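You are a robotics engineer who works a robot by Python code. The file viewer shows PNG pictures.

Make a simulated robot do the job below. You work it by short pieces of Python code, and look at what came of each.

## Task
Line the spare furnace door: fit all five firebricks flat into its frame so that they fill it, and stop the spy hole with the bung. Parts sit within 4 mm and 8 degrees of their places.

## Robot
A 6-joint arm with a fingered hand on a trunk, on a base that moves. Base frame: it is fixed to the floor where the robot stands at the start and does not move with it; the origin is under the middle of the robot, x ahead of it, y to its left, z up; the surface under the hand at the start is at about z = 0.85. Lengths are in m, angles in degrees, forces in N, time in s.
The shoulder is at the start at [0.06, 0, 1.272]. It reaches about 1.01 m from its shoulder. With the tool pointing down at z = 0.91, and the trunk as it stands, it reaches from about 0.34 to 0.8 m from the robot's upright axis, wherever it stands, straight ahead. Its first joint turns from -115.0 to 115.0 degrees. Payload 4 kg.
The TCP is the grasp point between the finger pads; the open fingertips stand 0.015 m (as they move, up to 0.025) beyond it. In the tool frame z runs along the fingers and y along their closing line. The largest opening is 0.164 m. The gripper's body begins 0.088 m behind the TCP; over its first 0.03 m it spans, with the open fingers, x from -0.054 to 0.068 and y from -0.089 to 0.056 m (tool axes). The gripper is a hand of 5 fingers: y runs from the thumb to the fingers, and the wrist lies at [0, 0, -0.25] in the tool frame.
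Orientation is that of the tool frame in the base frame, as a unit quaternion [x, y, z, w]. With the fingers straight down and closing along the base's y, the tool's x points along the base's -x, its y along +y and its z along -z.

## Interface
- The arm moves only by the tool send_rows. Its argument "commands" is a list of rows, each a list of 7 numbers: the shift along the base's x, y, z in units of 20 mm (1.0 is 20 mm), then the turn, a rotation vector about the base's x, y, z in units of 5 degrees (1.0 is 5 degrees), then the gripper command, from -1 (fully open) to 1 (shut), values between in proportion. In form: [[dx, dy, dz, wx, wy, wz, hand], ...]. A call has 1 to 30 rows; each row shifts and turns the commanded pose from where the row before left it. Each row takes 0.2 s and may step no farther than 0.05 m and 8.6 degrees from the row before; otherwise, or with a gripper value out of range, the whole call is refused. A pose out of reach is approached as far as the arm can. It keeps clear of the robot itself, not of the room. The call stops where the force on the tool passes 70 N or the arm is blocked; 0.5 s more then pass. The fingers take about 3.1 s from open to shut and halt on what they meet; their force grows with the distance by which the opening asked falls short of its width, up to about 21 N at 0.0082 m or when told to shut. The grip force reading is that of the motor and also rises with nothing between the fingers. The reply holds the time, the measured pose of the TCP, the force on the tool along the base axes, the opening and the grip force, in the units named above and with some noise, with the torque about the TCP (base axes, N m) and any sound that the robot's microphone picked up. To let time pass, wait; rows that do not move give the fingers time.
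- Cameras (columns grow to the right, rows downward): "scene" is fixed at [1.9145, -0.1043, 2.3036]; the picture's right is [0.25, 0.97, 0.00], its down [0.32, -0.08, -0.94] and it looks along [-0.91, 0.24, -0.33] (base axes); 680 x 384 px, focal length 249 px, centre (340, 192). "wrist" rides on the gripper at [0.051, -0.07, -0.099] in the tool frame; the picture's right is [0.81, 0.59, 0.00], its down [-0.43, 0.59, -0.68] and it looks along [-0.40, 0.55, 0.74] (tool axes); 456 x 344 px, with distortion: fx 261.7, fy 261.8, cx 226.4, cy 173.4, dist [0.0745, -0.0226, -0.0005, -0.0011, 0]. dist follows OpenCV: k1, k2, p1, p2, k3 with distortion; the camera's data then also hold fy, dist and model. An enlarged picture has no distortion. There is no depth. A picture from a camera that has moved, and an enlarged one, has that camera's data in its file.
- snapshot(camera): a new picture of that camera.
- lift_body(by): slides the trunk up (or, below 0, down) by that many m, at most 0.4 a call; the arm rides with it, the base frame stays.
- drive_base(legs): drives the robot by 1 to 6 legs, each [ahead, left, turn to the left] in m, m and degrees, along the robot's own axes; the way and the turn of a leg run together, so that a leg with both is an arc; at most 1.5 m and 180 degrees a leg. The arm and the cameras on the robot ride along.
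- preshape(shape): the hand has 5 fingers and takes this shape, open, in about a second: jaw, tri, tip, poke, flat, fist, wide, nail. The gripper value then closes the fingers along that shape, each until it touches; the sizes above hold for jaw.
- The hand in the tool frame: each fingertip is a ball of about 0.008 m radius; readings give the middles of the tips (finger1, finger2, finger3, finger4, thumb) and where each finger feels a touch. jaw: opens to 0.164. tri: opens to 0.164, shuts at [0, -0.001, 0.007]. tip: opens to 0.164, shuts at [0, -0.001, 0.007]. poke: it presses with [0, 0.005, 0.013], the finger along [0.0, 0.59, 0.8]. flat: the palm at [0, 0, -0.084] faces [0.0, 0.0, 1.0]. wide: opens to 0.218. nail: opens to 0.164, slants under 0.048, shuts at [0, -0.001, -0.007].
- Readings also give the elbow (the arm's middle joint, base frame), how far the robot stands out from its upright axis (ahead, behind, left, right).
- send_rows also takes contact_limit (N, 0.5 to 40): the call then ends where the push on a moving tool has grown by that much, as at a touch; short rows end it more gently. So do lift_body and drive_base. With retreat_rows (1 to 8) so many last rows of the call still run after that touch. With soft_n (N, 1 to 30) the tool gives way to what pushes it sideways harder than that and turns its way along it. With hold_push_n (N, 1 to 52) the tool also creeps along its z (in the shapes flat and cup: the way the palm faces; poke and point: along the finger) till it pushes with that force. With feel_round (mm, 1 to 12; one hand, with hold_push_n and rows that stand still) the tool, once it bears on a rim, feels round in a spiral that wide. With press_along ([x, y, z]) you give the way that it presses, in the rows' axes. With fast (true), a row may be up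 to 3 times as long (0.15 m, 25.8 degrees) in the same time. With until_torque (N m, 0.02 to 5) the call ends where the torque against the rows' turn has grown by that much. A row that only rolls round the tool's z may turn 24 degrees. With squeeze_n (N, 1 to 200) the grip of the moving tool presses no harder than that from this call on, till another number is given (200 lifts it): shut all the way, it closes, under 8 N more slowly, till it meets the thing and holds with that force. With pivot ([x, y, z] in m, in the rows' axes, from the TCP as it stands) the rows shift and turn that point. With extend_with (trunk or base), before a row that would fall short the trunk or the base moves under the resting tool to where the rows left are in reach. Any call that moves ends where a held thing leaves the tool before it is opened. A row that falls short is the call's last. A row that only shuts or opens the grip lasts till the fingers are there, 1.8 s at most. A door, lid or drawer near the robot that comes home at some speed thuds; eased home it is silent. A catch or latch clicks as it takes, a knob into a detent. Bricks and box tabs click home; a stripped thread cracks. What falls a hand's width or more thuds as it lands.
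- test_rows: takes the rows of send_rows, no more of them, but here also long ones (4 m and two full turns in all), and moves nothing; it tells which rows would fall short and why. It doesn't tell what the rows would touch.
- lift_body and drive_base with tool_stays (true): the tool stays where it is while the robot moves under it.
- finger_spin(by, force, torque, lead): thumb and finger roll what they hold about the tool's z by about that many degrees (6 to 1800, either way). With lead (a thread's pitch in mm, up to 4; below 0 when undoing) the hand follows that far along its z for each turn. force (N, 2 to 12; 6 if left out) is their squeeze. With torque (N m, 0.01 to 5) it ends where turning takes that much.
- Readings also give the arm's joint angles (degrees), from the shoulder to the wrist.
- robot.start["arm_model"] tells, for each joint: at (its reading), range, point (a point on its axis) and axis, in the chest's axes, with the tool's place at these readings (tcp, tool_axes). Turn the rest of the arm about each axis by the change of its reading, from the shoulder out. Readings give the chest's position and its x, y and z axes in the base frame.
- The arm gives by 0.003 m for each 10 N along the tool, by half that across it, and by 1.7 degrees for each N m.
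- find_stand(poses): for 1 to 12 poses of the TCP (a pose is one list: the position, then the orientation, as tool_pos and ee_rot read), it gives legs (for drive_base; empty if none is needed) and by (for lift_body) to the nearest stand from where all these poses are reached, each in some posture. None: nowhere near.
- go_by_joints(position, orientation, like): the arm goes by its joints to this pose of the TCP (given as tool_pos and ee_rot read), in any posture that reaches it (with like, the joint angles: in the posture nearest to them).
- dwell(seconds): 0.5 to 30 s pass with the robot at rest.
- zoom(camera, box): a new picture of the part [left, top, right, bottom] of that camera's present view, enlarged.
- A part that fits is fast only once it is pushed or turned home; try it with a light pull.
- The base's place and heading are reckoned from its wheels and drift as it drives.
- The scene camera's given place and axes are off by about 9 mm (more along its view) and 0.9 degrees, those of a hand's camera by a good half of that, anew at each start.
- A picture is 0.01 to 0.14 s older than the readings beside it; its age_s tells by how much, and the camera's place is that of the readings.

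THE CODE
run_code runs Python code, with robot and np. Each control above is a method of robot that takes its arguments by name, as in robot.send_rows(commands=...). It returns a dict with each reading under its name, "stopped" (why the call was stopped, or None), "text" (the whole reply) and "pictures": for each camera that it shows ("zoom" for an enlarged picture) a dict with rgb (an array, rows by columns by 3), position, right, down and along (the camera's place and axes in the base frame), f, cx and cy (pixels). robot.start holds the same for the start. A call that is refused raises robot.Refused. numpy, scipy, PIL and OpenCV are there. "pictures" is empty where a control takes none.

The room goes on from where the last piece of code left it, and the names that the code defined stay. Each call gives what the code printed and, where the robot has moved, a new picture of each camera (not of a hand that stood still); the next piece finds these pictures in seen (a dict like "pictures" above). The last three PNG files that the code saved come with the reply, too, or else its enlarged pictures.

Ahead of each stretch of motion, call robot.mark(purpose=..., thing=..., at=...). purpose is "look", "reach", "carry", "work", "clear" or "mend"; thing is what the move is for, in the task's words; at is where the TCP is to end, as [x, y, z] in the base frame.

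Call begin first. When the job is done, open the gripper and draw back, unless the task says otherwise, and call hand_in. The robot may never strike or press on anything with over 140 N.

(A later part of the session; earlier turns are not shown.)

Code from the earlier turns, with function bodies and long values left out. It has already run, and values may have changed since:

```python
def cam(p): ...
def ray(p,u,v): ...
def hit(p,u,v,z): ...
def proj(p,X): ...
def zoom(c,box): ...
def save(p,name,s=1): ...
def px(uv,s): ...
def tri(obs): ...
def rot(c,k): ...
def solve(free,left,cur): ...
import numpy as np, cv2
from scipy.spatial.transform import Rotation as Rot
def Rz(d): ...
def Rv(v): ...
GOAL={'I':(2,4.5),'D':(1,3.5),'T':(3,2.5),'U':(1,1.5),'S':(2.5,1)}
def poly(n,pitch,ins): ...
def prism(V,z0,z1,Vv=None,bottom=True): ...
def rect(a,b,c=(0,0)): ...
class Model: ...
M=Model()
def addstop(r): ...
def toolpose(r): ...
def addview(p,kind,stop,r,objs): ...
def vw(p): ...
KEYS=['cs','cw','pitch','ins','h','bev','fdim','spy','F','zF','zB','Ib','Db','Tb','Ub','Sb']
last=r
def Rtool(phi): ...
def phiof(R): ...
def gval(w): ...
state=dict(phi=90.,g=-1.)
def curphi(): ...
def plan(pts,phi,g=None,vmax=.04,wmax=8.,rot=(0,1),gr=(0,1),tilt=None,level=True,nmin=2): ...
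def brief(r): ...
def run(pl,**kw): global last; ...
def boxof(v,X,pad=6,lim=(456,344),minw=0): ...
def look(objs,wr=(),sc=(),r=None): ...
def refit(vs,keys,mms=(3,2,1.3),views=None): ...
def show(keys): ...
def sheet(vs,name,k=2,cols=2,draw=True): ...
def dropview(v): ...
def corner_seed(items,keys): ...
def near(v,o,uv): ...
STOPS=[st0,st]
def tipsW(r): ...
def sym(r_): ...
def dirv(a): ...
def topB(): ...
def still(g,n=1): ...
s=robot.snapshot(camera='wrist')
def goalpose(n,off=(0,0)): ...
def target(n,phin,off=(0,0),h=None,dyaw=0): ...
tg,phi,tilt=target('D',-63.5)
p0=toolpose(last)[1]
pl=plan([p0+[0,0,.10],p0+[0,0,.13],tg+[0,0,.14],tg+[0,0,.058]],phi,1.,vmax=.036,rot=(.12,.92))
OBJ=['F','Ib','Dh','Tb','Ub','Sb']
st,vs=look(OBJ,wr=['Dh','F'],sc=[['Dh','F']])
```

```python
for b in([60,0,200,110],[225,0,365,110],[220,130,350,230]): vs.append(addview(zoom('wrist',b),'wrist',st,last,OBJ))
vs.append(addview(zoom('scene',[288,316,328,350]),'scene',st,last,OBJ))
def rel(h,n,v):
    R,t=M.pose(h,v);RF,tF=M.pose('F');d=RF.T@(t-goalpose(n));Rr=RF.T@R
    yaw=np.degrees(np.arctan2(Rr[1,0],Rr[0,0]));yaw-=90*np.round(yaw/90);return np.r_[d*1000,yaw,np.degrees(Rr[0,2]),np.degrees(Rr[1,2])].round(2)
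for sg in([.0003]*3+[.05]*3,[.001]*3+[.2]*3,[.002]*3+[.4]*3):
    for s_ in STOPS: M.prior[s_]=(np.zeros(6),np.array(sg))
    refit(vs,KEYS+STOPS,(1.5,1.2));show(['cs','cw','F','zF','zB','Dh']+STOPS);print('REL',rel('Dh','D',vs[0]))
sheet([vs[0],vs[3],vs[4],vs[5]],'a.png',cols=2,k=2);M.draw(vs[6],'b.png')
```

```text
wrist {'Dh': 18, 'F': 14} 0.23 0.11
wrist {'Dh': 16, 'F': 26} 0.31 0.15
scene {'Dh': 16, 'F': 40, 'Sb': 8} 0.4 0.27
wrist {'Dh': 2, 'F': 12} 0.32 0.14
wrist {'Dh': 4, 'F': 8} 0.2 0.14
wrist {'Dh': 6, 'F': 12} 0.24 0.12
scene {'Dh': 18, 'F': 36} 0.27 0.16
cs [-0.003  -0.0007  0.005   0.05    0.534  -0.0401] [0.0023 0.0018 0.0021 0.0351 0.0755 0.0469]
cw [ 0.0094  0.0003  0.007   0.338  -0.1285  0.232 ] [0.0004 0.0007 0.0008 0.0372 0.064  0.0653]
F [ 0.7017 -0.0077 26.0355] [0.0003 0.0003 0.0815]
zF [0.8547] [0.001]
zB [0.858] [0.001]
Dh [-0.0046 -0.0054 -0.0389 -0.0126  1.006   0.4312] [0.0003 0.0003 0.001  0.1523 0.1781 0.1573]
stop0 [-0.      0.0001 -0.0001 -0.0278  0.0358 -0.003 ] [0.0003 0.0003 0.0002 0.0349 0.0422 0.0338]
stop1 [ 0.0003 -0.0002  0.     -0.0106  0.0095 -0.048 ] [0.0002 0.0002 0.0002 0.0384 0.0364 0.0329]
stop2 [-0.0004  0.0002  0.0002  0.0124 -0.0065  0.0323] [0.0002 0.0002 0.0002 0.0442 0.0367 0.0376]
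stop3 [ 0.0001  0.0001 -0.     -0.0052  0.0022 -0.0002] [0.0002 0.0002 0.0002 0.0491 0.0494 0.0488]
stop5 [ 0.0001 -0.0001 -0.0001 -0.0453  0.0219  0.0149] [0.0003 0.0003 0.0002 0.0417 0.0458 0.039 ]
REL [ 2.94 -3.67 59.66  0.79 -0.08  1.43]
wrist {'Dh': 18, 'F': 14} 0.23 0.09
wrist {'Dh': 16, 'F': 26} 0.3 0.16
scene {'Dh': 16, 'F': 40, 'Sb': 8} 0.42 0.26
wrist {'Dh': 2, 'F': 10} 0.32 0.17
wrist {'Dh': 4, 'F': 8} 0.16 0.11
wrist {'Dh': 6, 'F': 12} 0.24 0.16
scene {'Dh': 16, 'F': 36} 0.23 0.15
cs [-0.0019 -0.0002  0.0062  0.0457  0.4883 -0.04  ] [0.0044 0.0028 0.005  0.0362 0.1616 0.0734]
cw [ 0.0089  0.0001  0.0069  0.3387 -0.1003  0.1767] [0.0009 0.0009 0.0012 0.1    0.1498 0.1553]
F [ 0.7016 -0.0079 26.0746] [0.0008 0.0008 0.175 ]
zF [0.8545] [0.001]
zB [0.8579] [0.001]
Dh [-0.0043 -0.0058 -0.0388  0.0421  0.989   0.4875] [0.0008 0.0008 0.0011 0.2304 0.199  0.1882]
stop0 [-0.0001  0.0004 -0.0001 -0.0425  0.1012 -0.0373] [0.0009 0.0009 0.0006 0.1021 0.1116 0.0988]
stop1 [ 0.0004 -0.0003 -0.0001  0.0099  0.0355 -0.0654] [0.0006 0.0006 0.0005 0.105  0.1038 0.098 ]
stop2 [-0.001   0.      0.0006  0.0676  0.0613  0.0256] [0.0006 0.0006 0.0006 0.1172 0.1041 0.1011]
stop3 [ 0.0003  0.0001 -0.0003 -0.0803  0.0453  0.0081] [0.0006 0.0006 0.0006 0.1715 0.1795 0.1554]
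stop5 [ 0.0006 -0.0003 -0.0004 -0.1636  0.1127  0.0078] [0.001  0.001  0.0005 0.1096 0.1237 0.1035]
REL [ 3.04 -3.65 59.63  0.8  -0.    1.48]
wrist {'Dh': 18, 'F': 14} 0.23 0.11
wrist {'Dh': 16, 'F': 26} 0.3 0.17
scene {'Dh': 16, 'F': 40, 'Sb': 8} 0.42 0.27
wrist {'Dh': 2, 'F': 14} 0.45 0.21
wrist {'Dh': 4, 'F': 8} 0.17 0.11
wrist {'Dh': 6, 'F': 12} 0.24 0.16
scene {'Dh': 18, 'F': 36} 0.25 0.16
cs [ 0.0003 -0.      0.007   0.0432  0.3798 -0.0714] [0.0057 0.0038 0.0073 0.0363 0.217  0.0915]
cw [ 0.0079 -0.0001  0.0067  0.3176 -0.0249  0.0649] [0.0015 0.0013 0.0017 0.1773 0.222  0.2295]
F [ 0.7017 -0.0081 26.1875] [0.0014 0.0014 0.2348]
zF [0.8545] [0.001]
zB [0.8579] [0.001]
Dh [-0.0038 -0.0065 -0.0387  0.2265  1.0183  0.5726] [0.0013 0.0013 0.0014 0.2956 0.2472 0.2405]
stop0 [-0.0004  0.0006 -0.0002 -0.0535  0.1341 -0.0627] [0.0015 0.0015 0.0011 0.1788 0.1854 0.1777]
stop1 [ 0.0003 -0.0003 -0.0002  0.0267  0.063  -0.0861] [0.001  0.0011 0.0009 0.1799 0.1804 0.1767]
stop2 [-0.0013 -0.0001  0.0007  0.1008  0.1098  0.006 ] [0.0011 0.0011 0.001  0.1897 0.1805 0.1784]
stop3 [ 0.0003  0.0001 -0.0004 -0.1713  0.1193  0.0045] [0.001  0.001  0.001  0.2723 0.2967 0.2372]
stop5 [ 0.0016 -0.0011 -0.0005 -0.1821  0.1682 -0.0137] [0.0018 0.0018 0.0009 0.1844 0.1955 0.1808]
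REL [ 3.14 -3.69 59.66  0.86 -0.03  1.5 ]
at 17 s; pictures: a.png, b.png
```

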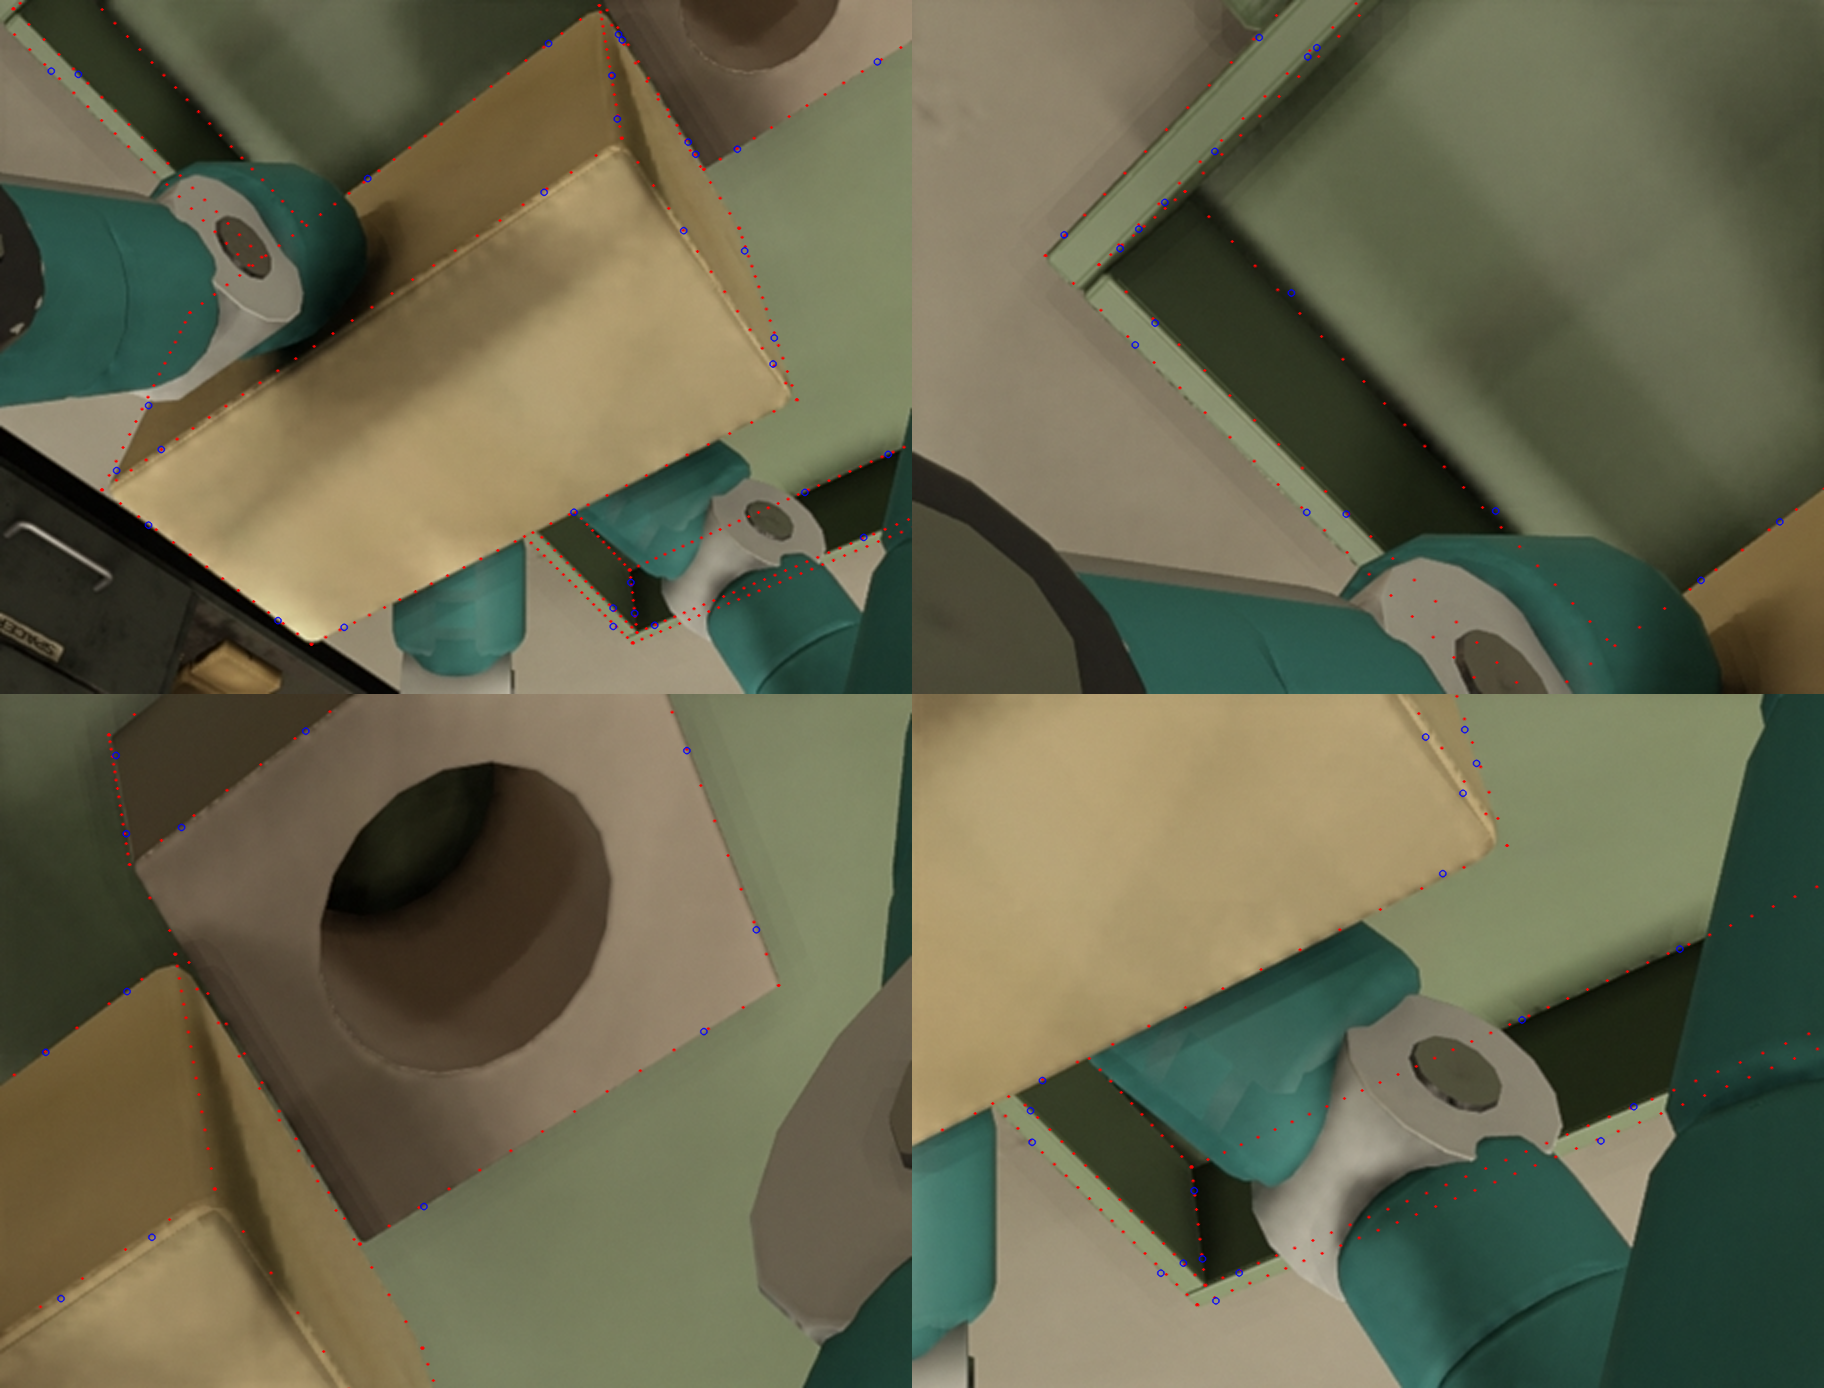

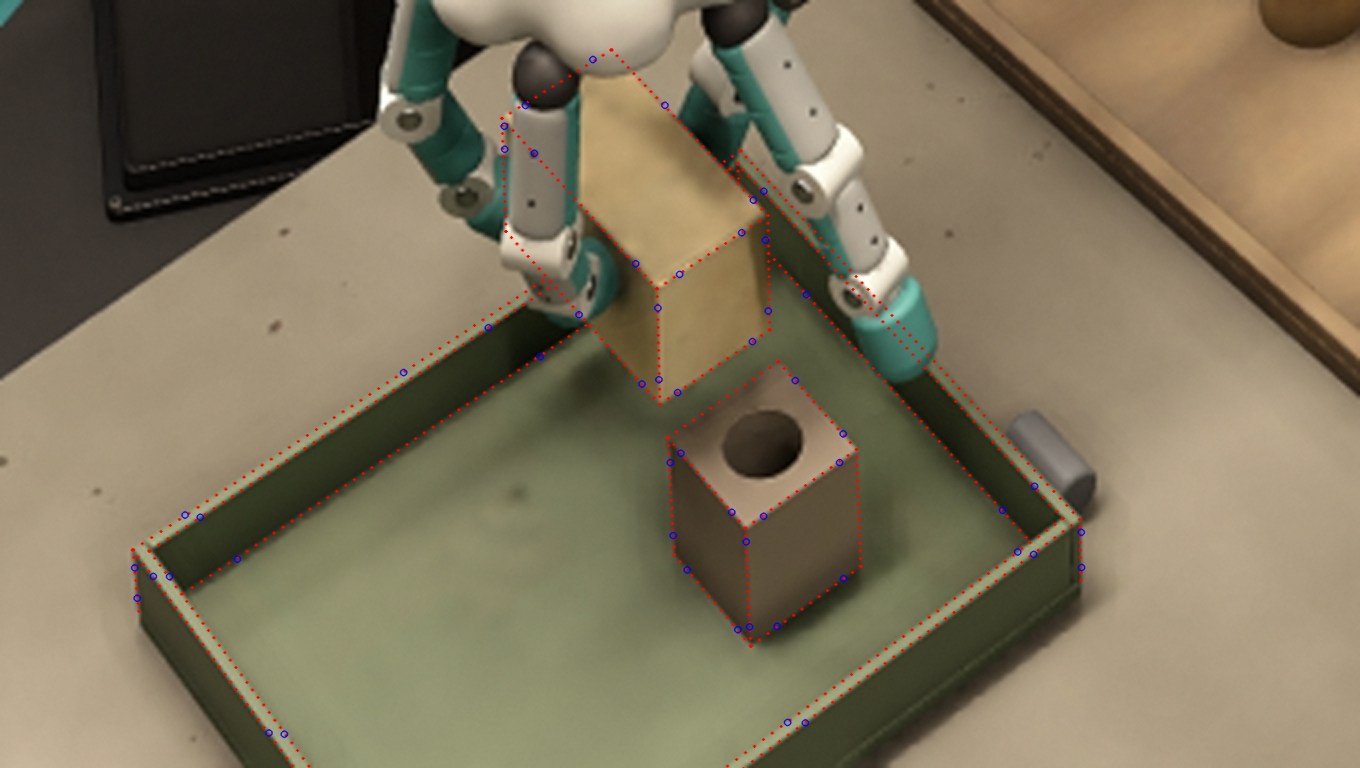

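```python
SG=np.array([.0005]*3+[.1]*3)
for s_ in STOPS: M.prior[s_]=(np.zeros(6),SG)
_add=addstop
def addstop(r):
    k=_add(r);M.prior[k]=(np.zeros(6),SG);return k
M.fit(KEYS+STOPS)
def target2(n,phin,st,off=(0,0),h=None,kt=1.):
    q=M.p[h or n+'h'];e=M.p[st];phi=M.p['F'][2]+90-q[3];phi+=90*np.round((phin-phi)/90)
    Ru=Rz(phi-90);tilt=-kt*Ru@np.array([q[4],q[5],0]);p=goalpose(n,off)-Rv(tilt)@Ru@q[:3]
    return p-e[:3],phi-e[5],tilt-np.r_[e[3:5],0]
def relnow(n,st,h=None):
    return rel(h or n+'h',n,dict(tool=toolpose(last),stop=st))
print(relnow('D',st))
tg,phi,tilt=target2('D',-63.5,st,off=(-.0003,-.0002),kt=.8);print(tg,phi,tilt)
run(plan([tg+[0,0,.056],tg+[0,0,.049]],phi,1.,vmax=.005,tilt=tilt))
print(relnow('D',st))
```

```text
[ 3.   -3.67 59.66  0.83 -0.07  1.47]
[0.6466 0.0031 0.8936] -64.00025651833984 [0.6646 0.6382 0.    ]
t 17.7 stop None pos [0.6484 0.005  0.9436] phi -64.23 tilt [0.87 0.32] F [0.4, -0.2, -1.3] T [-0.03, -0.02, 0.02] w 0.0406 gf 21.0
   fingertips: [[0.0944, -0.0297, 0.0044], [0.014, 0.0198, 0.0058], [-0.0147, 0.0187, 0.0052], [-0.0891, -0.0293, 0.005], [-0.0007, -0.0296, 0.0055]] | touch: [-, [0.0143, 0.0137, 0.0058], [-0.0146, 0.0137, 0.004], -, [0.0002, -0.0237, 0.0059]] | joint angles: [0.1, 49.2, 0.0, 89.8, 1.4, 41.3, 63.2] | joints allow a turn about the tool's z of: [110.0, -230.0]
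[ 2.46  0.71 50.02 -0.24 -0.47  0.16]
at 18 s; pictures: scene, wrist
```

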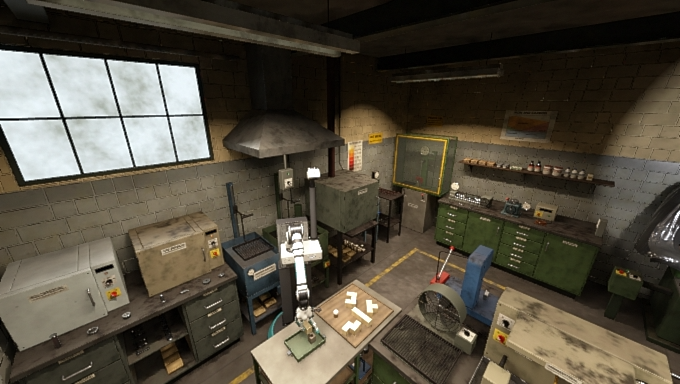

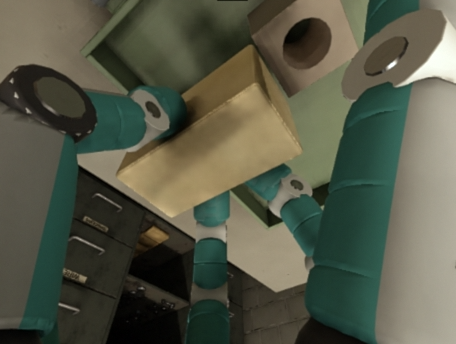

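```python
def nudge(n,st,hz,off=(0,0),gain=1.,n0=2,lat=.35,yaw=True,h=None,vz=.006,**kw):
    """sink the held brick's bottom to hz (m over the floor), taking out the sideways error in the first part of the way"""
    r=relnow(n,st,h);RF=M.pose('F')[0];d=RF@np.array([off[0]-r[0]/1000,off[1]-r[1]/1000,0])*gain;dz=hz-r[2]/1000
    dy=-r[3]*gain if (yaw and abs(r[3])>.25) else 0
    k=max(n0,int(np.ceil(abs(dz)/vz)));m=max(1,int(round(k*lat)));rows=[]
    for i in range(k):
        f=1/m if i<m else 0;rows.append([float(x) for x in(d[0]*f/.02,d[1]*f/.02,dz/k/.02,0,0,dy*f/5,state['g'])])
    run((rows,state['phi']+dy,state['g']),**kw);r=relnow(n,st,h);print('REL',r);return r
r=nudge('D',st,.047,off=(-.0003,-.0002),lat=1)
if abs(r[0])<1.1:
    r=nudge('D',st,.027,off=(-.0003,-.0002),gain=.7,contact_limit=3)
    st,vs=look(OBJ,wr=['Dh',[60,0,200,110],[225,0,400,140]],sc=[[288,316,328,350]]);STOPS.append(st)
    refit(vs,KEYS+STOPS,(2,1.3));show(['F','Dh',st]);print(relnow('D',st));sheet(vs,'a.png',k=1)
```

```text
t 18.5 stop None pos [0.647  0.002  0.9392] phi -64.23 tilt [0.89 0.2 ] F [0.0, 0.0, -0.2] T [-0.04, 0.02, 0.05] w 0.0406 gf 21.0
   fingertips: [[0.0944, -0.0297, 0.0044], [0.014, 0.0198, 0.0058], [-0.0147, 0.0187, 0.0052], [-0.0891, -0.0293, 0.005], [-0.0007, -0.0296, 0.0055]] | touch: [-, [0.0141, 0.014, 0.0067], [-0.0133, 0.0146, 0.0049], -, [-0.0001, -0.0237, 0.006]] | joint angles: [0.2, 49.3, 0.0, 90.2, 1.4, 40.8, 63.0] | joints allow a turn about the tool's z of: [110.0, -230.0]
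REL [-0.04 -1.39 45.62 -0.24 -0.59  0.19]
t 19.7 stop None pos [0.6466 0.0032 0.9192] phi -64.23 tilt [0.87 0.32] F [0.1, 0.2, -0.6] T [-0.03, 0.01, -0.02] w 0.0404 gf 21.5
   fingertips: [[0.0944, -0.0297, 0.0044], [0.014, 0.0198, 0.0058], [-0.0147, 0.0187, 0.0052], [-0.0891, -0.0293, 0.005], [-0.0007, -0.0296, 0.0055]] | touch: [-, [0.0142, 0.014, 0.0061], [-0.014, 0.0143, 0.0048], -, [0.0002, -0.0235, 0.0056]] | joint angles: [0.1, 51.4, 0.0, 89.6, 1.5, 39.2, 63.0] | joints allow a turn about the tool's z of: [110.0, -230.0]
REL [ 0.05 -0.12 25.62 -0.24 -0.47  0.16]
wrist {'Dh': 16, 'F': 20} 0.62 0.21
wrist {'Dh': 2, 'F': 8} 0.41 0.33
wrist {'Dh': 6, 'F': 10} 0.38 0.21
scene {'Dh': 16, 'F': 40} 0.36 0.17
F [ 0.7018 -0.0078 26.054 ] [0.0004 0.0005 0.1103]
Dh [-0.0044 -0.0055 -0.0388 -0.0591  0.9599  0.7323] [0.0004 0.0004 0.001  0.1557 0.1485 0.1517]
stop6 [-0.0004 -0.0001  0.0001 -0.0498 -0.0414 -0.0129] [0.0004 0.0004 0.0003 0.0858 0.0888 0.0746]
[-0.68  0.23 26.05 -0.37 -0.84  0.11]
at 20 s; pictures: scene, wrist, a.png
```

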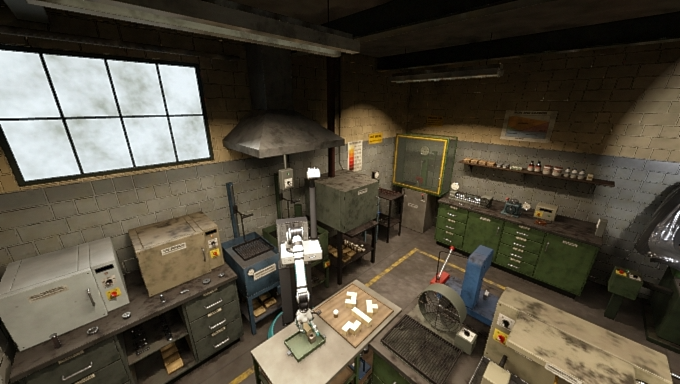

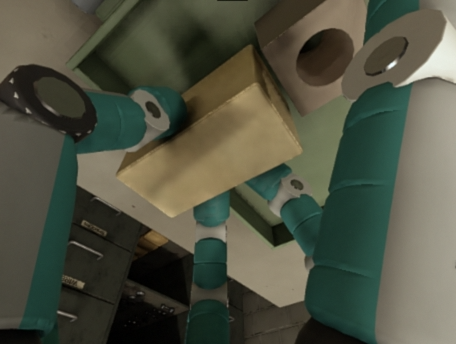

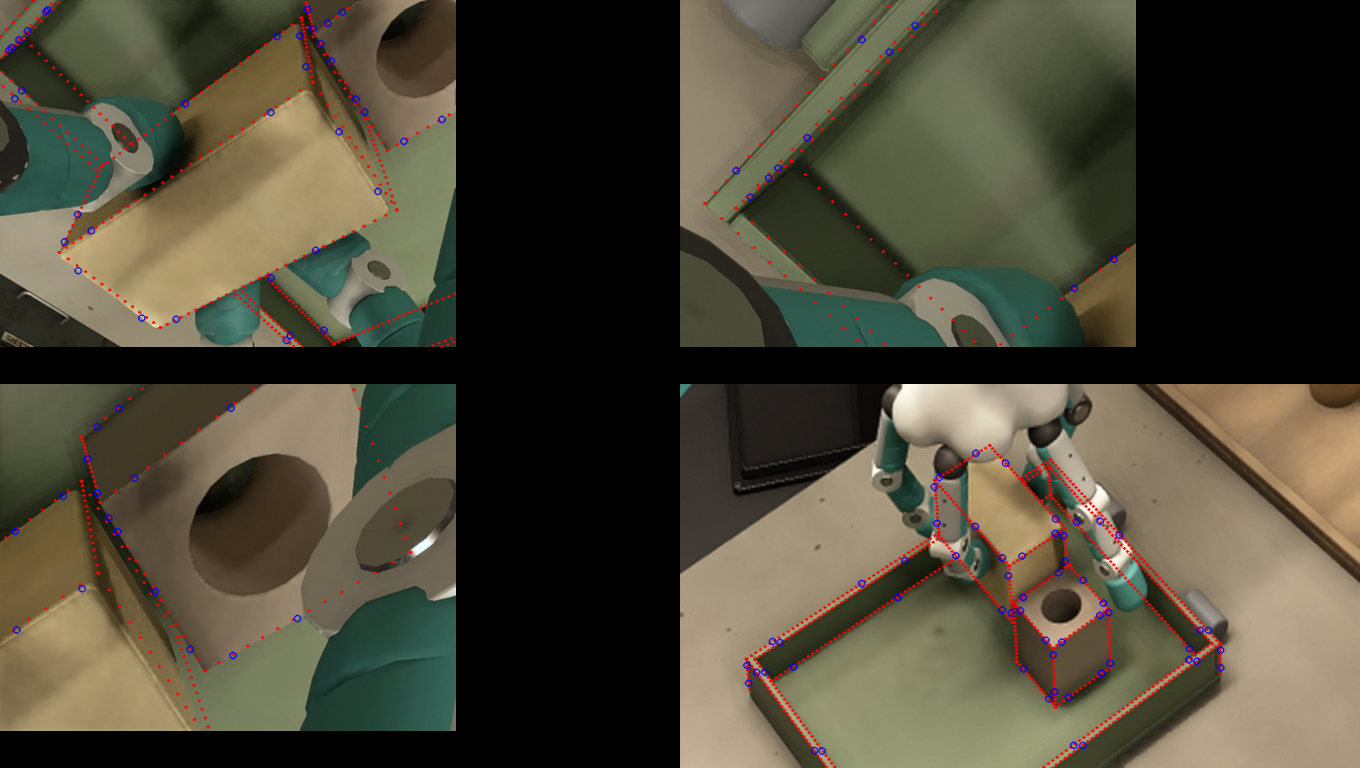

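```python
r=nudge('D',st,-.0015,off=(-.0003,0),gain=.7,contact_limit=4,vz=.005)
```

```text
t 20.8 stop stopped in row 3: the force on the tool changed by as much as was asked; the commanded pose now lies on the row's line, as far along as the tool got pos [0.6458 0.004  0.9166] phi -64.23 tilt [0.76 0.29] F [0.9, 0.5, -0.4] T [-0.02, -0.05, -0.04] w 0.0403 gf 20.3
   fingertips: [[0.0944, -0.0297, 0.0044], [0.0156, 0.0189, 0.0057], [-0.0147, 0.0187, 0.0052], [-0.0891, -0.0293, 0.005], [-0.0007, -0.0296, 0.0055]] | touch: [-, [0.0153, 0.0146, 0.0065], [-0.0135, 0.014, 0.0051], -, [0.0003, -0.0239, 0.0061]] | joint angles: [0.1, 51.9, 0.0, 89.4, 1.4, 39.0, 63.1] | joints allow a turn about the tool's z of: [110.0, -230.0] | stopped in row 3: the force on the tool changed by as much as was asked; the commanded pose now lies on the row's line, as far along as the tool got
REL [-1.06  1.22 23.44 -0.36 -0.81  0.22]
at 21 s; pictures: scene, wrist
```

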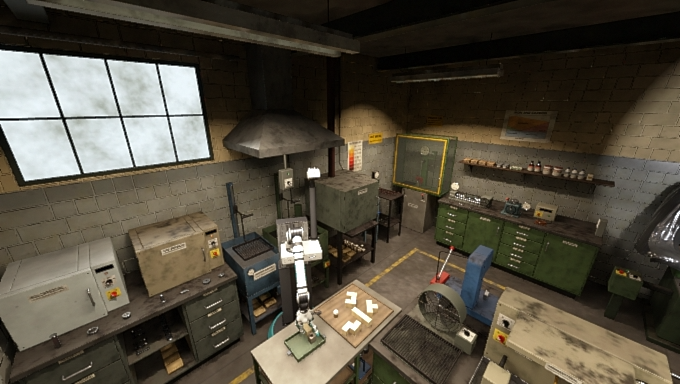

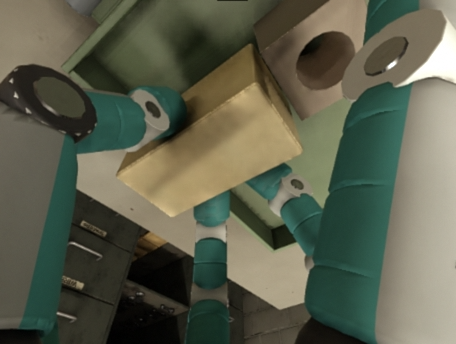

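```python
M.add('Dh2',M.p['Dh'],[.01,.01,.01,5,3,3]);KEYS.append('Dh2');O2=['F','Ib','Dh2','Tb','Ub','Sb']
st,vs=look(O2,wr=['Dh2',[60,0,200,110],[225,0,400,140],[90,110,190,220]],sc=[[288,316,328,350]]);STOPS.append(st)
refit(vs,KEYS+STOPS,(1.5,1.2));show(['pitch','ins','h','fdim','spy','F','Dh','Dh2',st]);print(relnow('D',st,'Dh2'));sheet([vs[0],vs[2]],'a.png',k=2);M.draw(vs[4],'b.png')
```

```text
wrist {'F': 18, 'Dh2': 16} 0.37 0.12
wrist {'F': 8, 'Dh2': 2} 0.43 0.25
wrist {'F': 10, 'Dh2': 8} 0.3 0.11
wrist {'Dh2': 6} 0.27 0.12
scene {'F': 38, 'Dh2': 16} 0.21 0.18
pitch [0.0399] [0.0001]
ins [0.0009] [0.]
h [0.0431] [0.0003]
fdim [0.1612 0.2012 0.0034 0.0234] [0.0003 0.0003 0.     0.0001]
spy [ 0.0383  0.0446 -0.0001  0.0001] [0.0001 0.0001 0.0001 0.0001]
F [ 0.7019 -0.0078 26.0667] [0.0004 0.0004 0.1089]
Dh [-0.0044 -0.0056 -0.0389 -0.0386  0.9723  0.7087] [0.0004 0.0004 0.001  0.1544 0.1478 0.1515]
Dh2 [-0.0043 -0.0042 -0.039  -0.0567  0.6299  1.1205] [0.0004 0.0004 0.001  0.1993 0.2331 0.2386]
stop7 [-0.0002  0.0003 -0.0003 -0.0867  0.0151  0.0517] [0.0003 0.0003 0.0003 0.0871 0.0914 0.0762]
[-0.85  0.25 22.74 -0.31 -1.14 -0.1 ]
at 21 s; pictures: a.png, b.png
```

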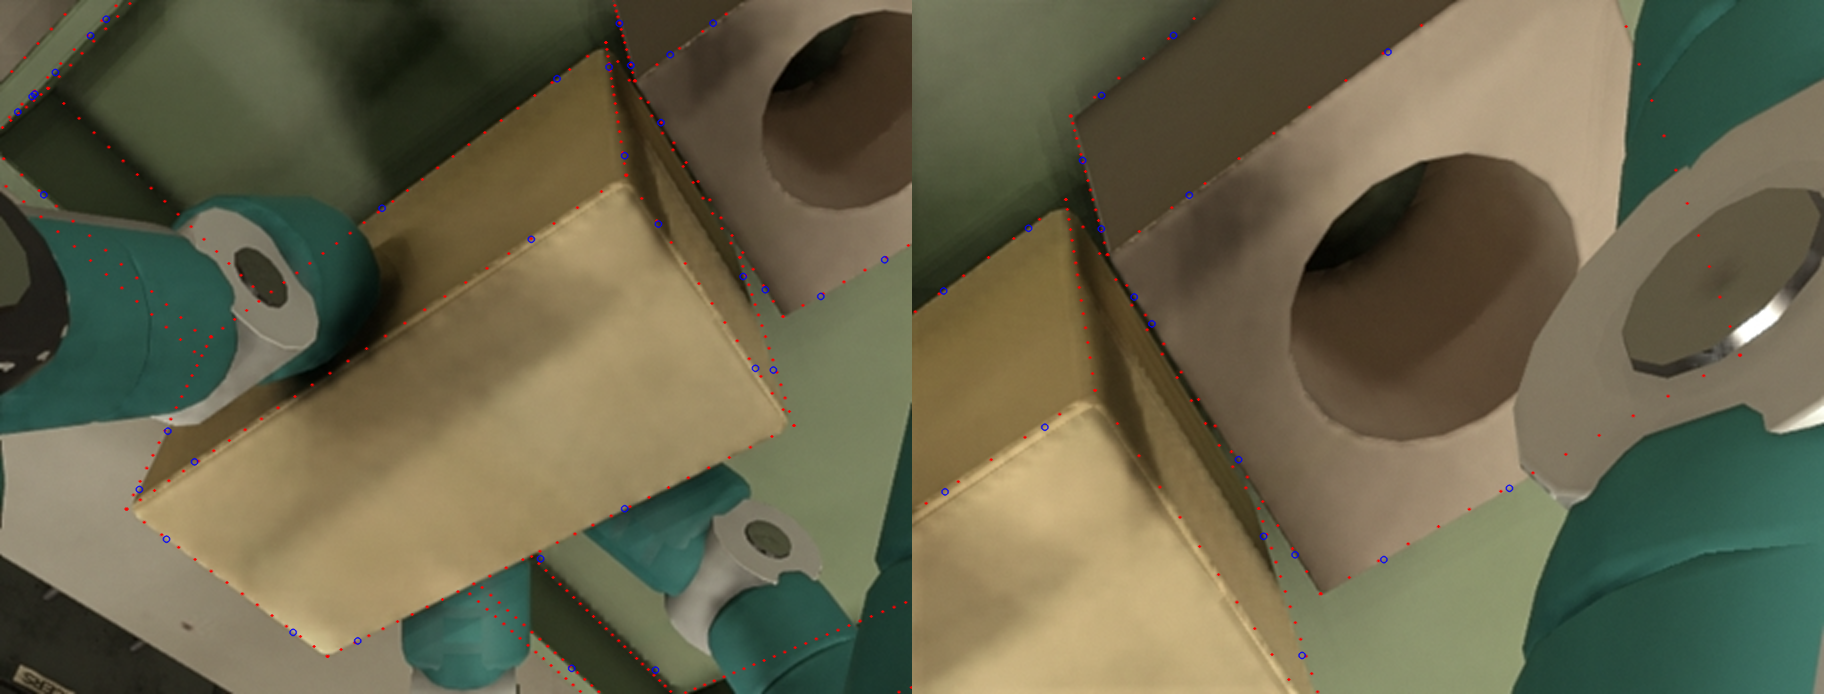

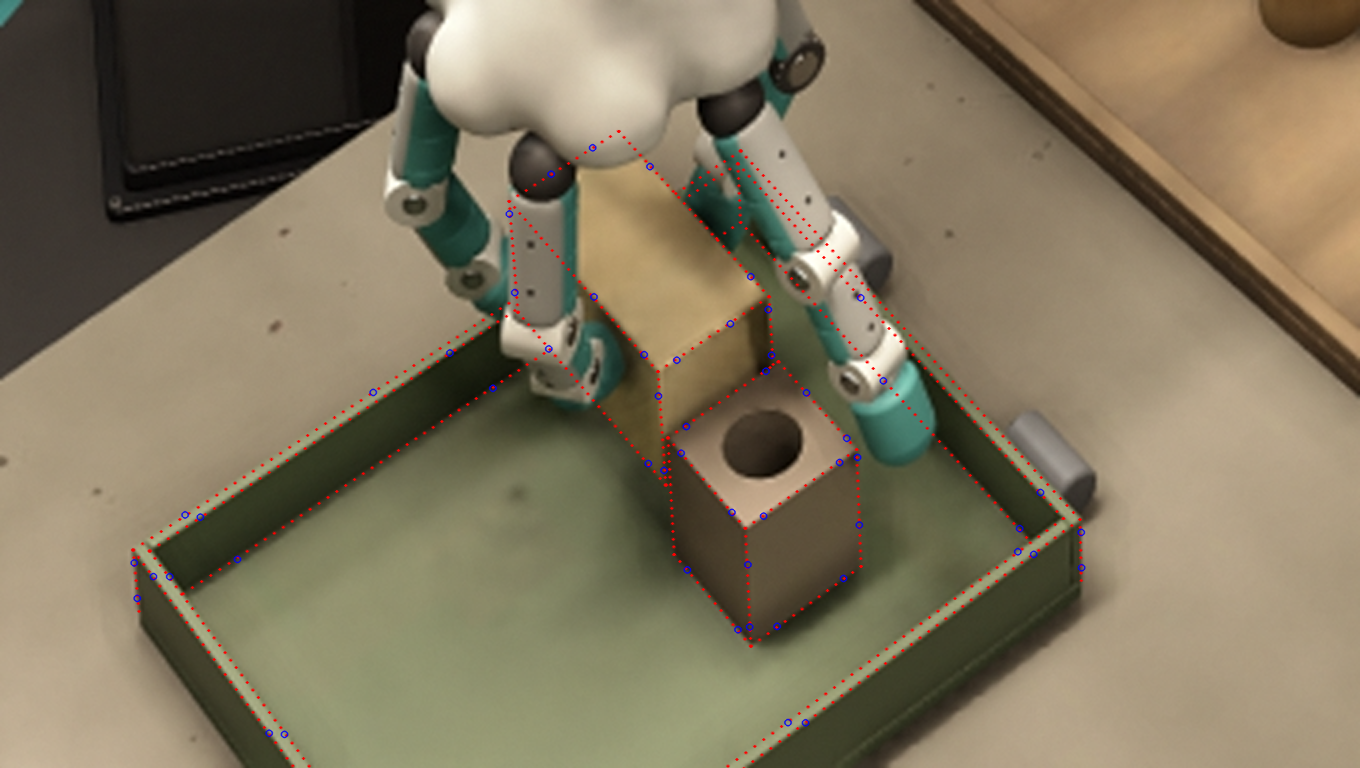

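```python
r=nudge('D',st,.0245,off=(.0004,0),lat=1,h='Dh2')
if -.3<r[0]<1.2:
    r=nudge('D',st,-.002,off=(.0003,0),gain=.5,contact_limit=4,vz=.005,h='Dh2',yaw=False)
```

```text
t 21.6 stop None pos [0.6461 0.0043 0.9176] phi -63.76 tilt [0.81 0.54] F [0.8, -0.4, -1.1] T [-0.03, 0.01, 0.03] w 0.0403 gf 20.5
   fingertips: [[0.0944, -0.0297, 0.0044], [0.0156, 0.0189, 0.0057], [-0.0147, 0.0187, 0.0052], [-0.0891, -0.0293, 0.005], [-0.0007, -0.0296, 0.0055]] | touch: [-, [0.0147, 0.0141, 0.006], [-0.0138, 0.0139, 0.005], -, [0.0008, -0.0236, 0.0059]] | joint angles: [0.1, 51.9, 0.0, 89.2, 1.3, 39.3, 62.7] | joints allow a turn about the tool's z of: [110.0, -230.0]
REL [-0.62  0.53 23.74  0.16 -0.94 -0.27]
at 22 s; pictures: scene, wrist
```

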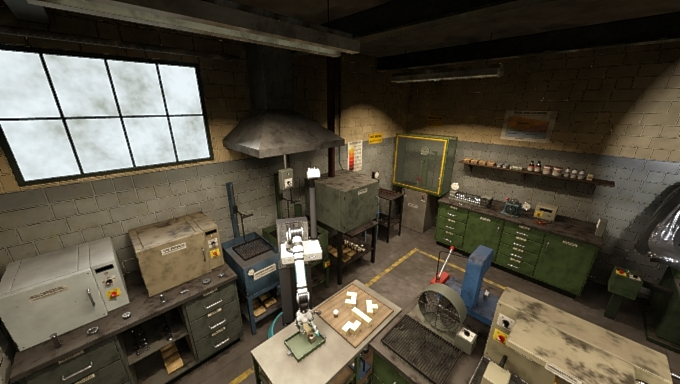

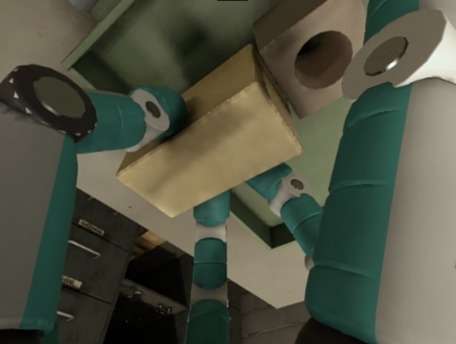

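```python
RF=M.pose('F')[0]
d=RF@np.array([.0012,-.0003,0])
rows=[[d[0]/.02,d[1]/.02,0,0,0,0,1.],[0,0,-.05,0,0,0,1.],[0,0,-.1,0,0,0,1.]]+[[0,0,-.23,0,0,0,1.]]*5
run(([[float(x) for x in q] for q in rows],state['phi'],1.),contact_limit=4);print(relnow('D',st,'Dh2'))
```

```text
t 24.0 stop stopped in row 8: the force on the tool changed by as much as was asked; the commanded pose now lies on the row's line, as far along as the tool got pos [0.6479 0.003  0.8953] phi -63.76 tilt [0.73 0.41] F [-0.3, 0.4, -0.4] T [-0.02, -0.01, -0.01] w 0.0407 gf 20.8
   fingertips: [[0.0944, -0.0297, 0.0044], [0.0141, 0.0188, 0.0062], [-0.0147, 0.0187, 0.0052], [-0.0891, -0.0293, 0.005], [-0.0007, -0.0296, 0.0055]] | touch: [-, [0.0145, 0.0142, 0.0057], [-0.0143, 0.0142, 0.0057], -, [-0.0003, -0.0235, 0.0057]] | joint angles: [0.1, 54.8, 0.0, 87.8, 1.3, 37.7, 62.6] | joints allow a turn about the tool's z of: [110.0, -230.0] | stopped in row 8: the force on the tool changed by as much as was asked; the commanded pose now lies on the row's line, as far along as the tool got
[ 0.48 -1.52  1.43  0.16 -1.03 -0.14]
at 24 s; pictures: scene, wrist
```

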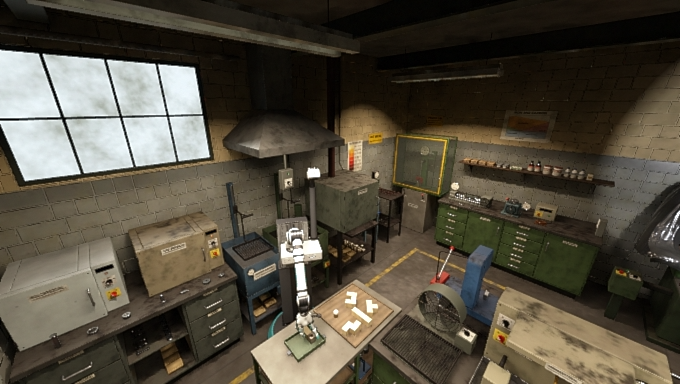

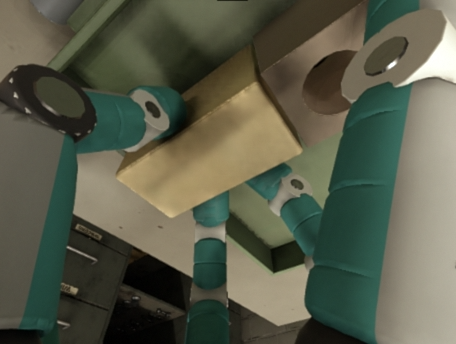

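```python
M.add('Dh3',M.p['Dh2'],[.01,.01,.01,5,3,3]);KEYS.append('Dh3');O2=['F','Ib','Dh3','Tb','Ub','Sb']
st,vs=look(O2,wr=['Dh3',[30,0,200,110],[225,0,400,160]],sc=[[288,316,328,350]]);STOPS.append(st)
refit(vs,KEYS+STOPS,(1.5,1.2));show(['Dh3',st]);print(relnow('D',st,'Dh3'));sheet(vs,'a.png',k=1)
```

```text
wrist {'Dh3': 16, 'F': 10} 0.27 0.11
wrist {'Dh3': 2, 'F': 4} 0.08 0.09
wrist {'Dh3': 10, 'F': 10} 0.19 0.1
scene {'Dh3': 14, 'F': 40} 0.37 0.14
Dh3 [-0.0037 -0.0035 -0.04   -0.2271  0.8278  0.1951] [0.0004 0.0004 0.001  0.2107 0.2165 0.2622]
stop8 [-0.0006  0.0007  0.0002 -0.0009 -0.0019 -0.0189] [0.0003 0.0003 0.0003 0.0945 0.0899 0.086 ]
[-0.41 -1.37  0.95 -0.11 -0.16 -0.  ]
at 24 s; pictures: a.png
```

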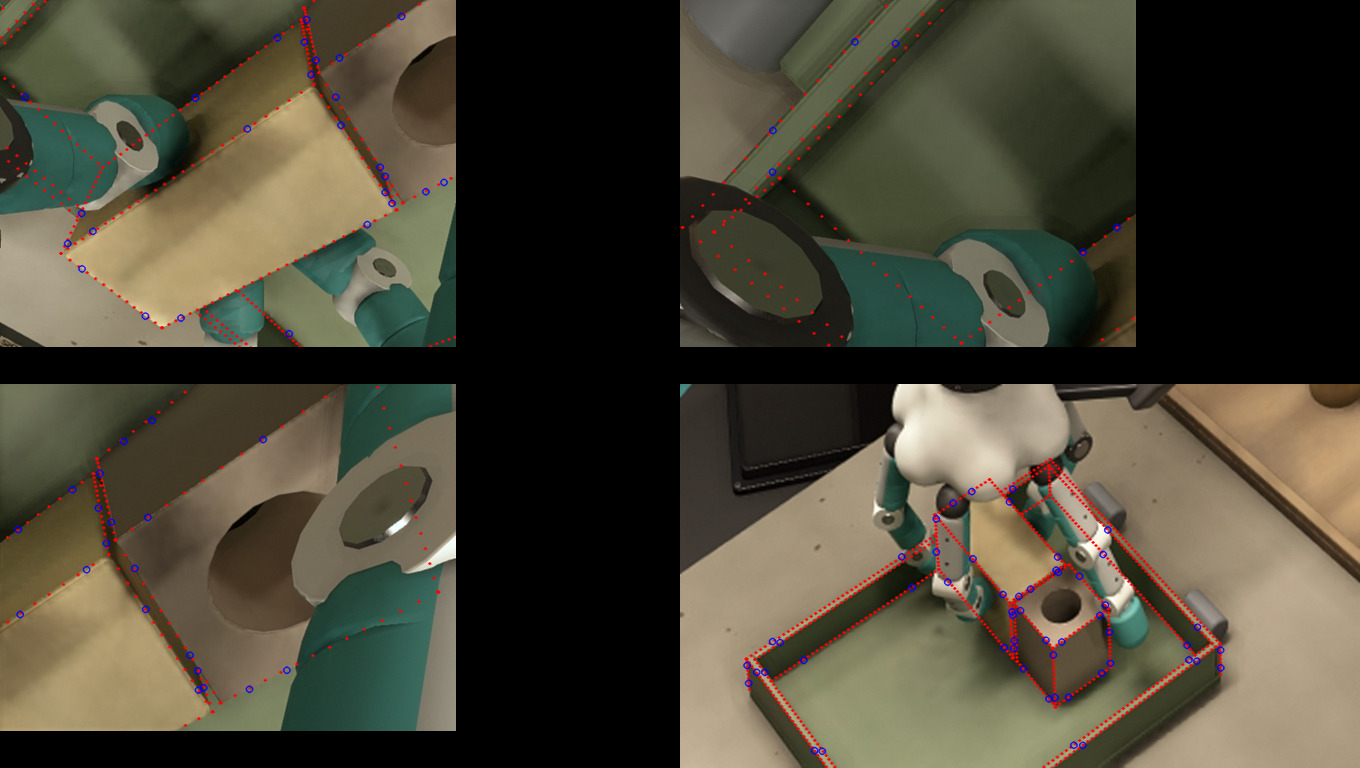

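```python
def slide(da,db,dz=0,dy=0,n=1,**kw):
    d=M.pose('F')[0]@np.array([da,db,dz])/1000/.02/n
    return run(([[float(d[0]),float(d[1]),float(d[2]),0,0,dy/5/n,state['g']]]*n,state['phi']+dy,state['g']),**kw)
nh=[3]
def check(n,others,wr,sc,prev,draw=True,mms=(1.5,1.2)):
    global st,vs
    nh[0]+=1;h=f'{n}h{nh[0]}';M.add(h,M.p[prev],[.01,.01,.01,5,3,3]);KEYS.append(h)
    st,vs=look(['F',h]+others,wr=[h if w=='H' else w for w in wr],sc=[[h] if w=='H' else w for w in sc]);STOPS.append(st)
    refit(vs,[h,st],mms[:1],vs);refit(vs,KEYS+STOPS,mms[1:]);show([h,st]);print('REL',relnow(n,st,h))
    if draw: sheet(vs,'a.png',k=1)
    return h
slide(.2,1.8)
hD=check('D',['Ib','Tb','Ub','Sb'],['H',[30,0,200,110],[225,0,400,160]],[[288,316,328,350]],'Dh3')
```

```text
t 24.7 stop None pos [0.6459 0.0054 0.8945] phi -63.76 tilt [0.73 0.41] F [-0.1, -0.6, -1.4] T [0.01, 0.01, 0.03] w 0.0412 gf 20.9
   fingertips: [[0.0944, -0.0297, 0.0044], [0.0145, 0.019, 0.0062], [-0.0147, 0.0187, 0.0052], [-0.0891, -0.0293, 0.005], [-0.0007, -0.0296, 0.0055]] | touch: [-, [0.0149, 0.0143, 0.0067], [-0.0144, 0.0134, 0.0049], -, [0.0006, -0.0242, 0.006]] | joint angles: [-0.1, 54.7, 0.0, 88.0, 1.3, 37.6, 62.8] | joints allow a turn about the tool's z of: [110.0, -230.0]
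wrist {'Dh4': 12, 'F': 12} 0.46 0.06
wrist {'Dh4': 2, 'F': 8} 0.46 0.3
wrist {'Dh4': 6, 'F': 10} 0.12 0.05
scene {'Dh4': 10, 'F': 40} 0.32 0.15
wrist {'Dh4': 14, 'F': 12} 0.37 0.07
wrist {'Dh4': 2, 'F': 8} 0.43 0.14
wrist {'Dh4': 6, 'F': 10} 0.13 0.07
scene {'Dh4': 14, 'F': 40} 0.3 0.15
Dh4 [-0.0037 -0.0044 -0.0393 -0.3027  0.7621  0.1579] [0.0004 0.0004 0.001  0.2101 0.2133 0.2622]
stop9 [ 0.0007  0.      0.0005 -0.0425 -0.0114 -0.0342] [0.0002 0.0002 0.0003 0.093  0.0891 0.0825]
REL [-0.24  1.34  1.2  -0.19 -0.11 -0.03]
at 25 s; pictures: scene, wrist, a.png
```

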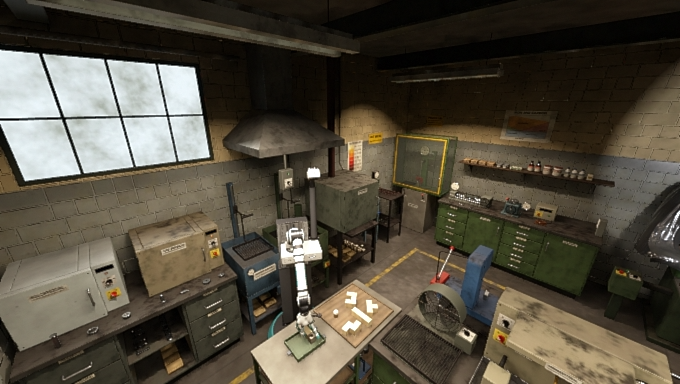

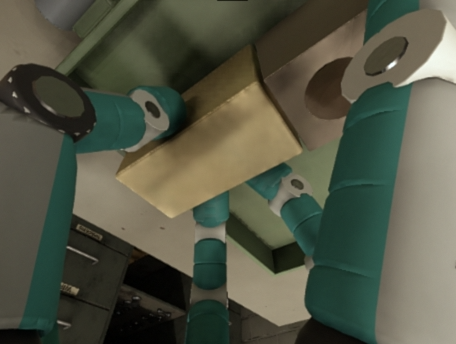

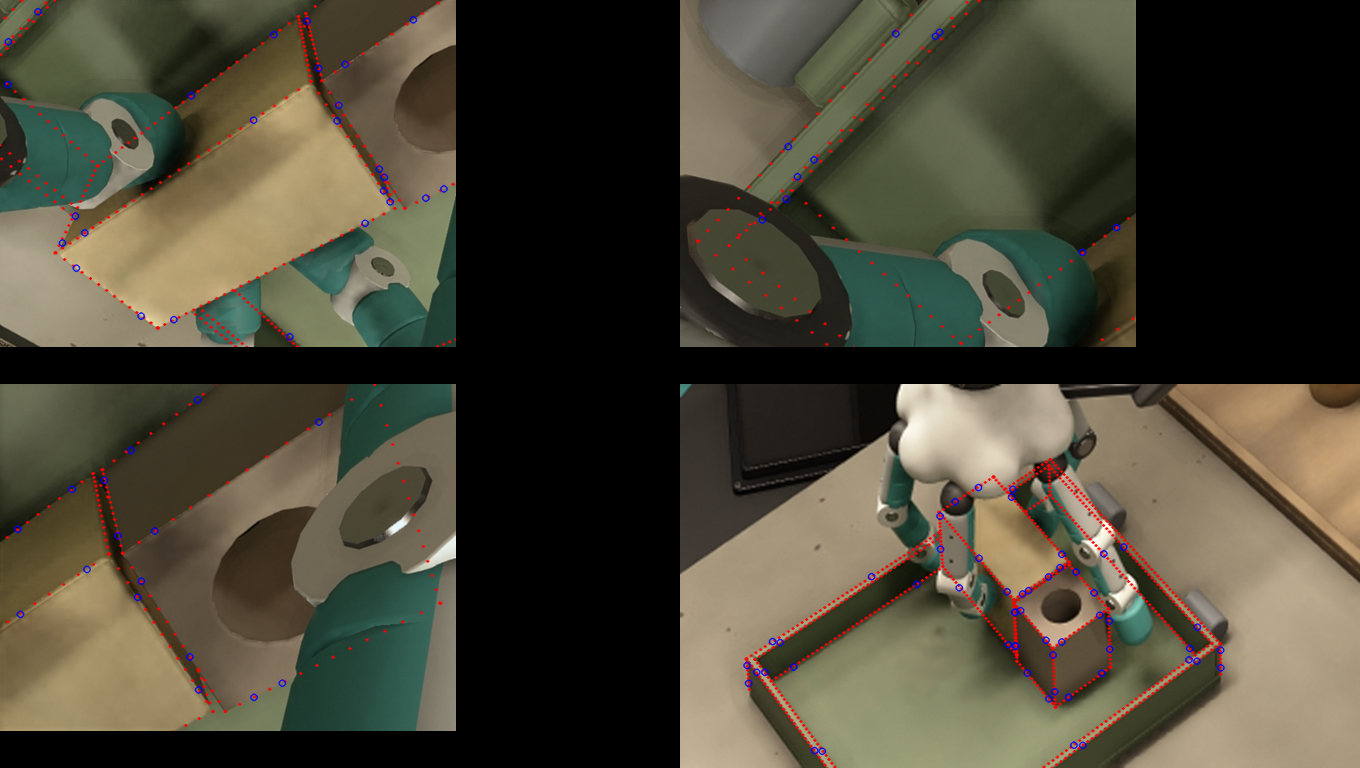

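```python
done=set()
for v in M.views:
    if v['kind']=='wrist' and v['stop'] not in done:
        done.add(v['stop']);R,t=v['tool'];c=v['cam'];Rc=np.stack([c['right'],c['down'],c['along']],1)
        print(v['stop'],(R.T@(c['position']-t)*1000).round(2),np.degrees(Rot.from_matrix(R.T@Rc).as_rotvec()).round(2),t,c['position'],c['age_s'],(M.p[v['stop']][:3]*1000).round(2))
for k in('Dh','Dh2','Dh3','Dh4'):print(k,M.p[k])
for i in range(3):
    p=robot.snapshot(camera='wrist')['pictures']['wrist'];print(p['position'],p['age_s'])
print(last['text'])
```

```text
stop0 [ 50.64 -69.4  -99.16] [-41.21 -13.39  34.43] [ 0.5194 -0.0232  1.1579] [ 0.4691 -0.0925  1.2573] 0.048 [-0.02  0.09 -0.04]
stop1 [ 51.09 -68.92 -99.34] [-41.13 -13.41  34.24] [0.3866 0.2473 1.0402] [0.302  0.2308 1.1392] 0.043 [ 0.34 -0.23 -0.01]
stop2 [ 50.93 -67.98 -98.75] [-41.2  -13.38  34.27] [0.3853 0.2966 0.9119] [0.2959 0.2989 1.0066] 0.036 [-0.62  0.14  0.25]
stop3 [ 49.37 -68.16 -98.3 ] [-41.22 -13.45  34.29] [0.4108 0.2729 0.9353] [0.327  0.2741 1.0339] 0.043 [ 0.19  0.08 -0.13]
stop5 [ 52.22 -71.36 -98.99] [-41.12 -13.39  34.38] [0.6508 0.0022 0.9534] [0.6654 0.0903 1.0516] 0.018 [ 0.68 -0.4  -0.34]
stop6 [ 51.3  -71.19 -99.09] [-41.14 -13.52  34.33] [0.6466 0.0032 0.9192] [0.6624 0.0881 1.0195] 0.045 [-0.3  -0.49  0.06]
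stop7 [ 51.94 -69.66 -99.07] [-41.12 -13.44  34.44] [0.6458 0.004  0.9166] [0.6628 0.088  1.0167] 0.02 [-0.14  0.   -0.44]
stop8 [ 52.09 -69.26 -97.94] [-41.27 -13.36  34.32] [0.6479 0.003  0.8953] [0.6647 0.0869 0.9942] 0.047 [-0.84  0.71  0.09]
stop9 [ 51.86 -69.94 -98.53] [-41.19 -13.35  34.4 ] [0.6459 0.0054 0.8945] [0.6622 0.0898 0.994 ] 0.017 [0.73 0.05 0.5 ]
Dh [-0.0045 -0.0057 -0.0388 -0.0322  0.9745  0.6906]
Dh2 [-0.0044 -0.0043 -0.0389 -0.0486  0.6371  1.0835]
Dh3 [-0.0038 -0.0034 -0.0399 -0.2416  0.8347  0.1774]
Dh4 [-0.0037 -0.0044 -0.0393 -0.3027  0.7621  0.1579]
[0.6622 0.0898 0.994 ] 0.017
[0.6622 0.0898 0.994 ] 0.017
[0.6622 0.0898 0.994 ] 0.017
clock: 24.7
tool_pos: [0.6459, 0.0054, 0.8945]
ee_rot: [0.974, 0.227, -0.002, -0.007]
ft_force: [-0.1, -0.6, -1.4]
ft_torque: [0.01, 0.01, 0.03]
grip_width: 0.0412
grasp_force: 20.9
shape: tri
fingertips: [[0.0944, -0.0297, 0.0044], [0.0145, 0.019, 0.0062], [-0.0147, 0.0187, 0.0052], [-0.0891, -0.0293, 0.005], [-0.0007, -0.0296, 0.0055]]
touch: [-, [0.0149, 0.0143, 0.0067], [-0.0144, 0.0134, 0.0049], -, [0.0006, -0.0242, 0.006]]
joint angles: [-0.1, 54.7, 0.0, 88.0, 1.3, 37.6, 62.8]
elbow: [0.3683, 0.001, 1.4443]
joints allow a turn about the tool's z of: [110.0, -230.0]
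trunk travel left (down, up): [-0.8, 0.19]
robot x, y, heading: [-0.0016, 0.0046, 0.1]
stands out: [0.731, 0.308, 0.308, 0.308]
chest position: [0.0034, 0.0021, 1.2719]
chest axes: [[1.0, 0.0, -0.0022], [0.0, 1.0, -0.0009], [0.0022, 0.0009, 1.0]]
at 25 s; pictures: none, as the robot has not moved
```

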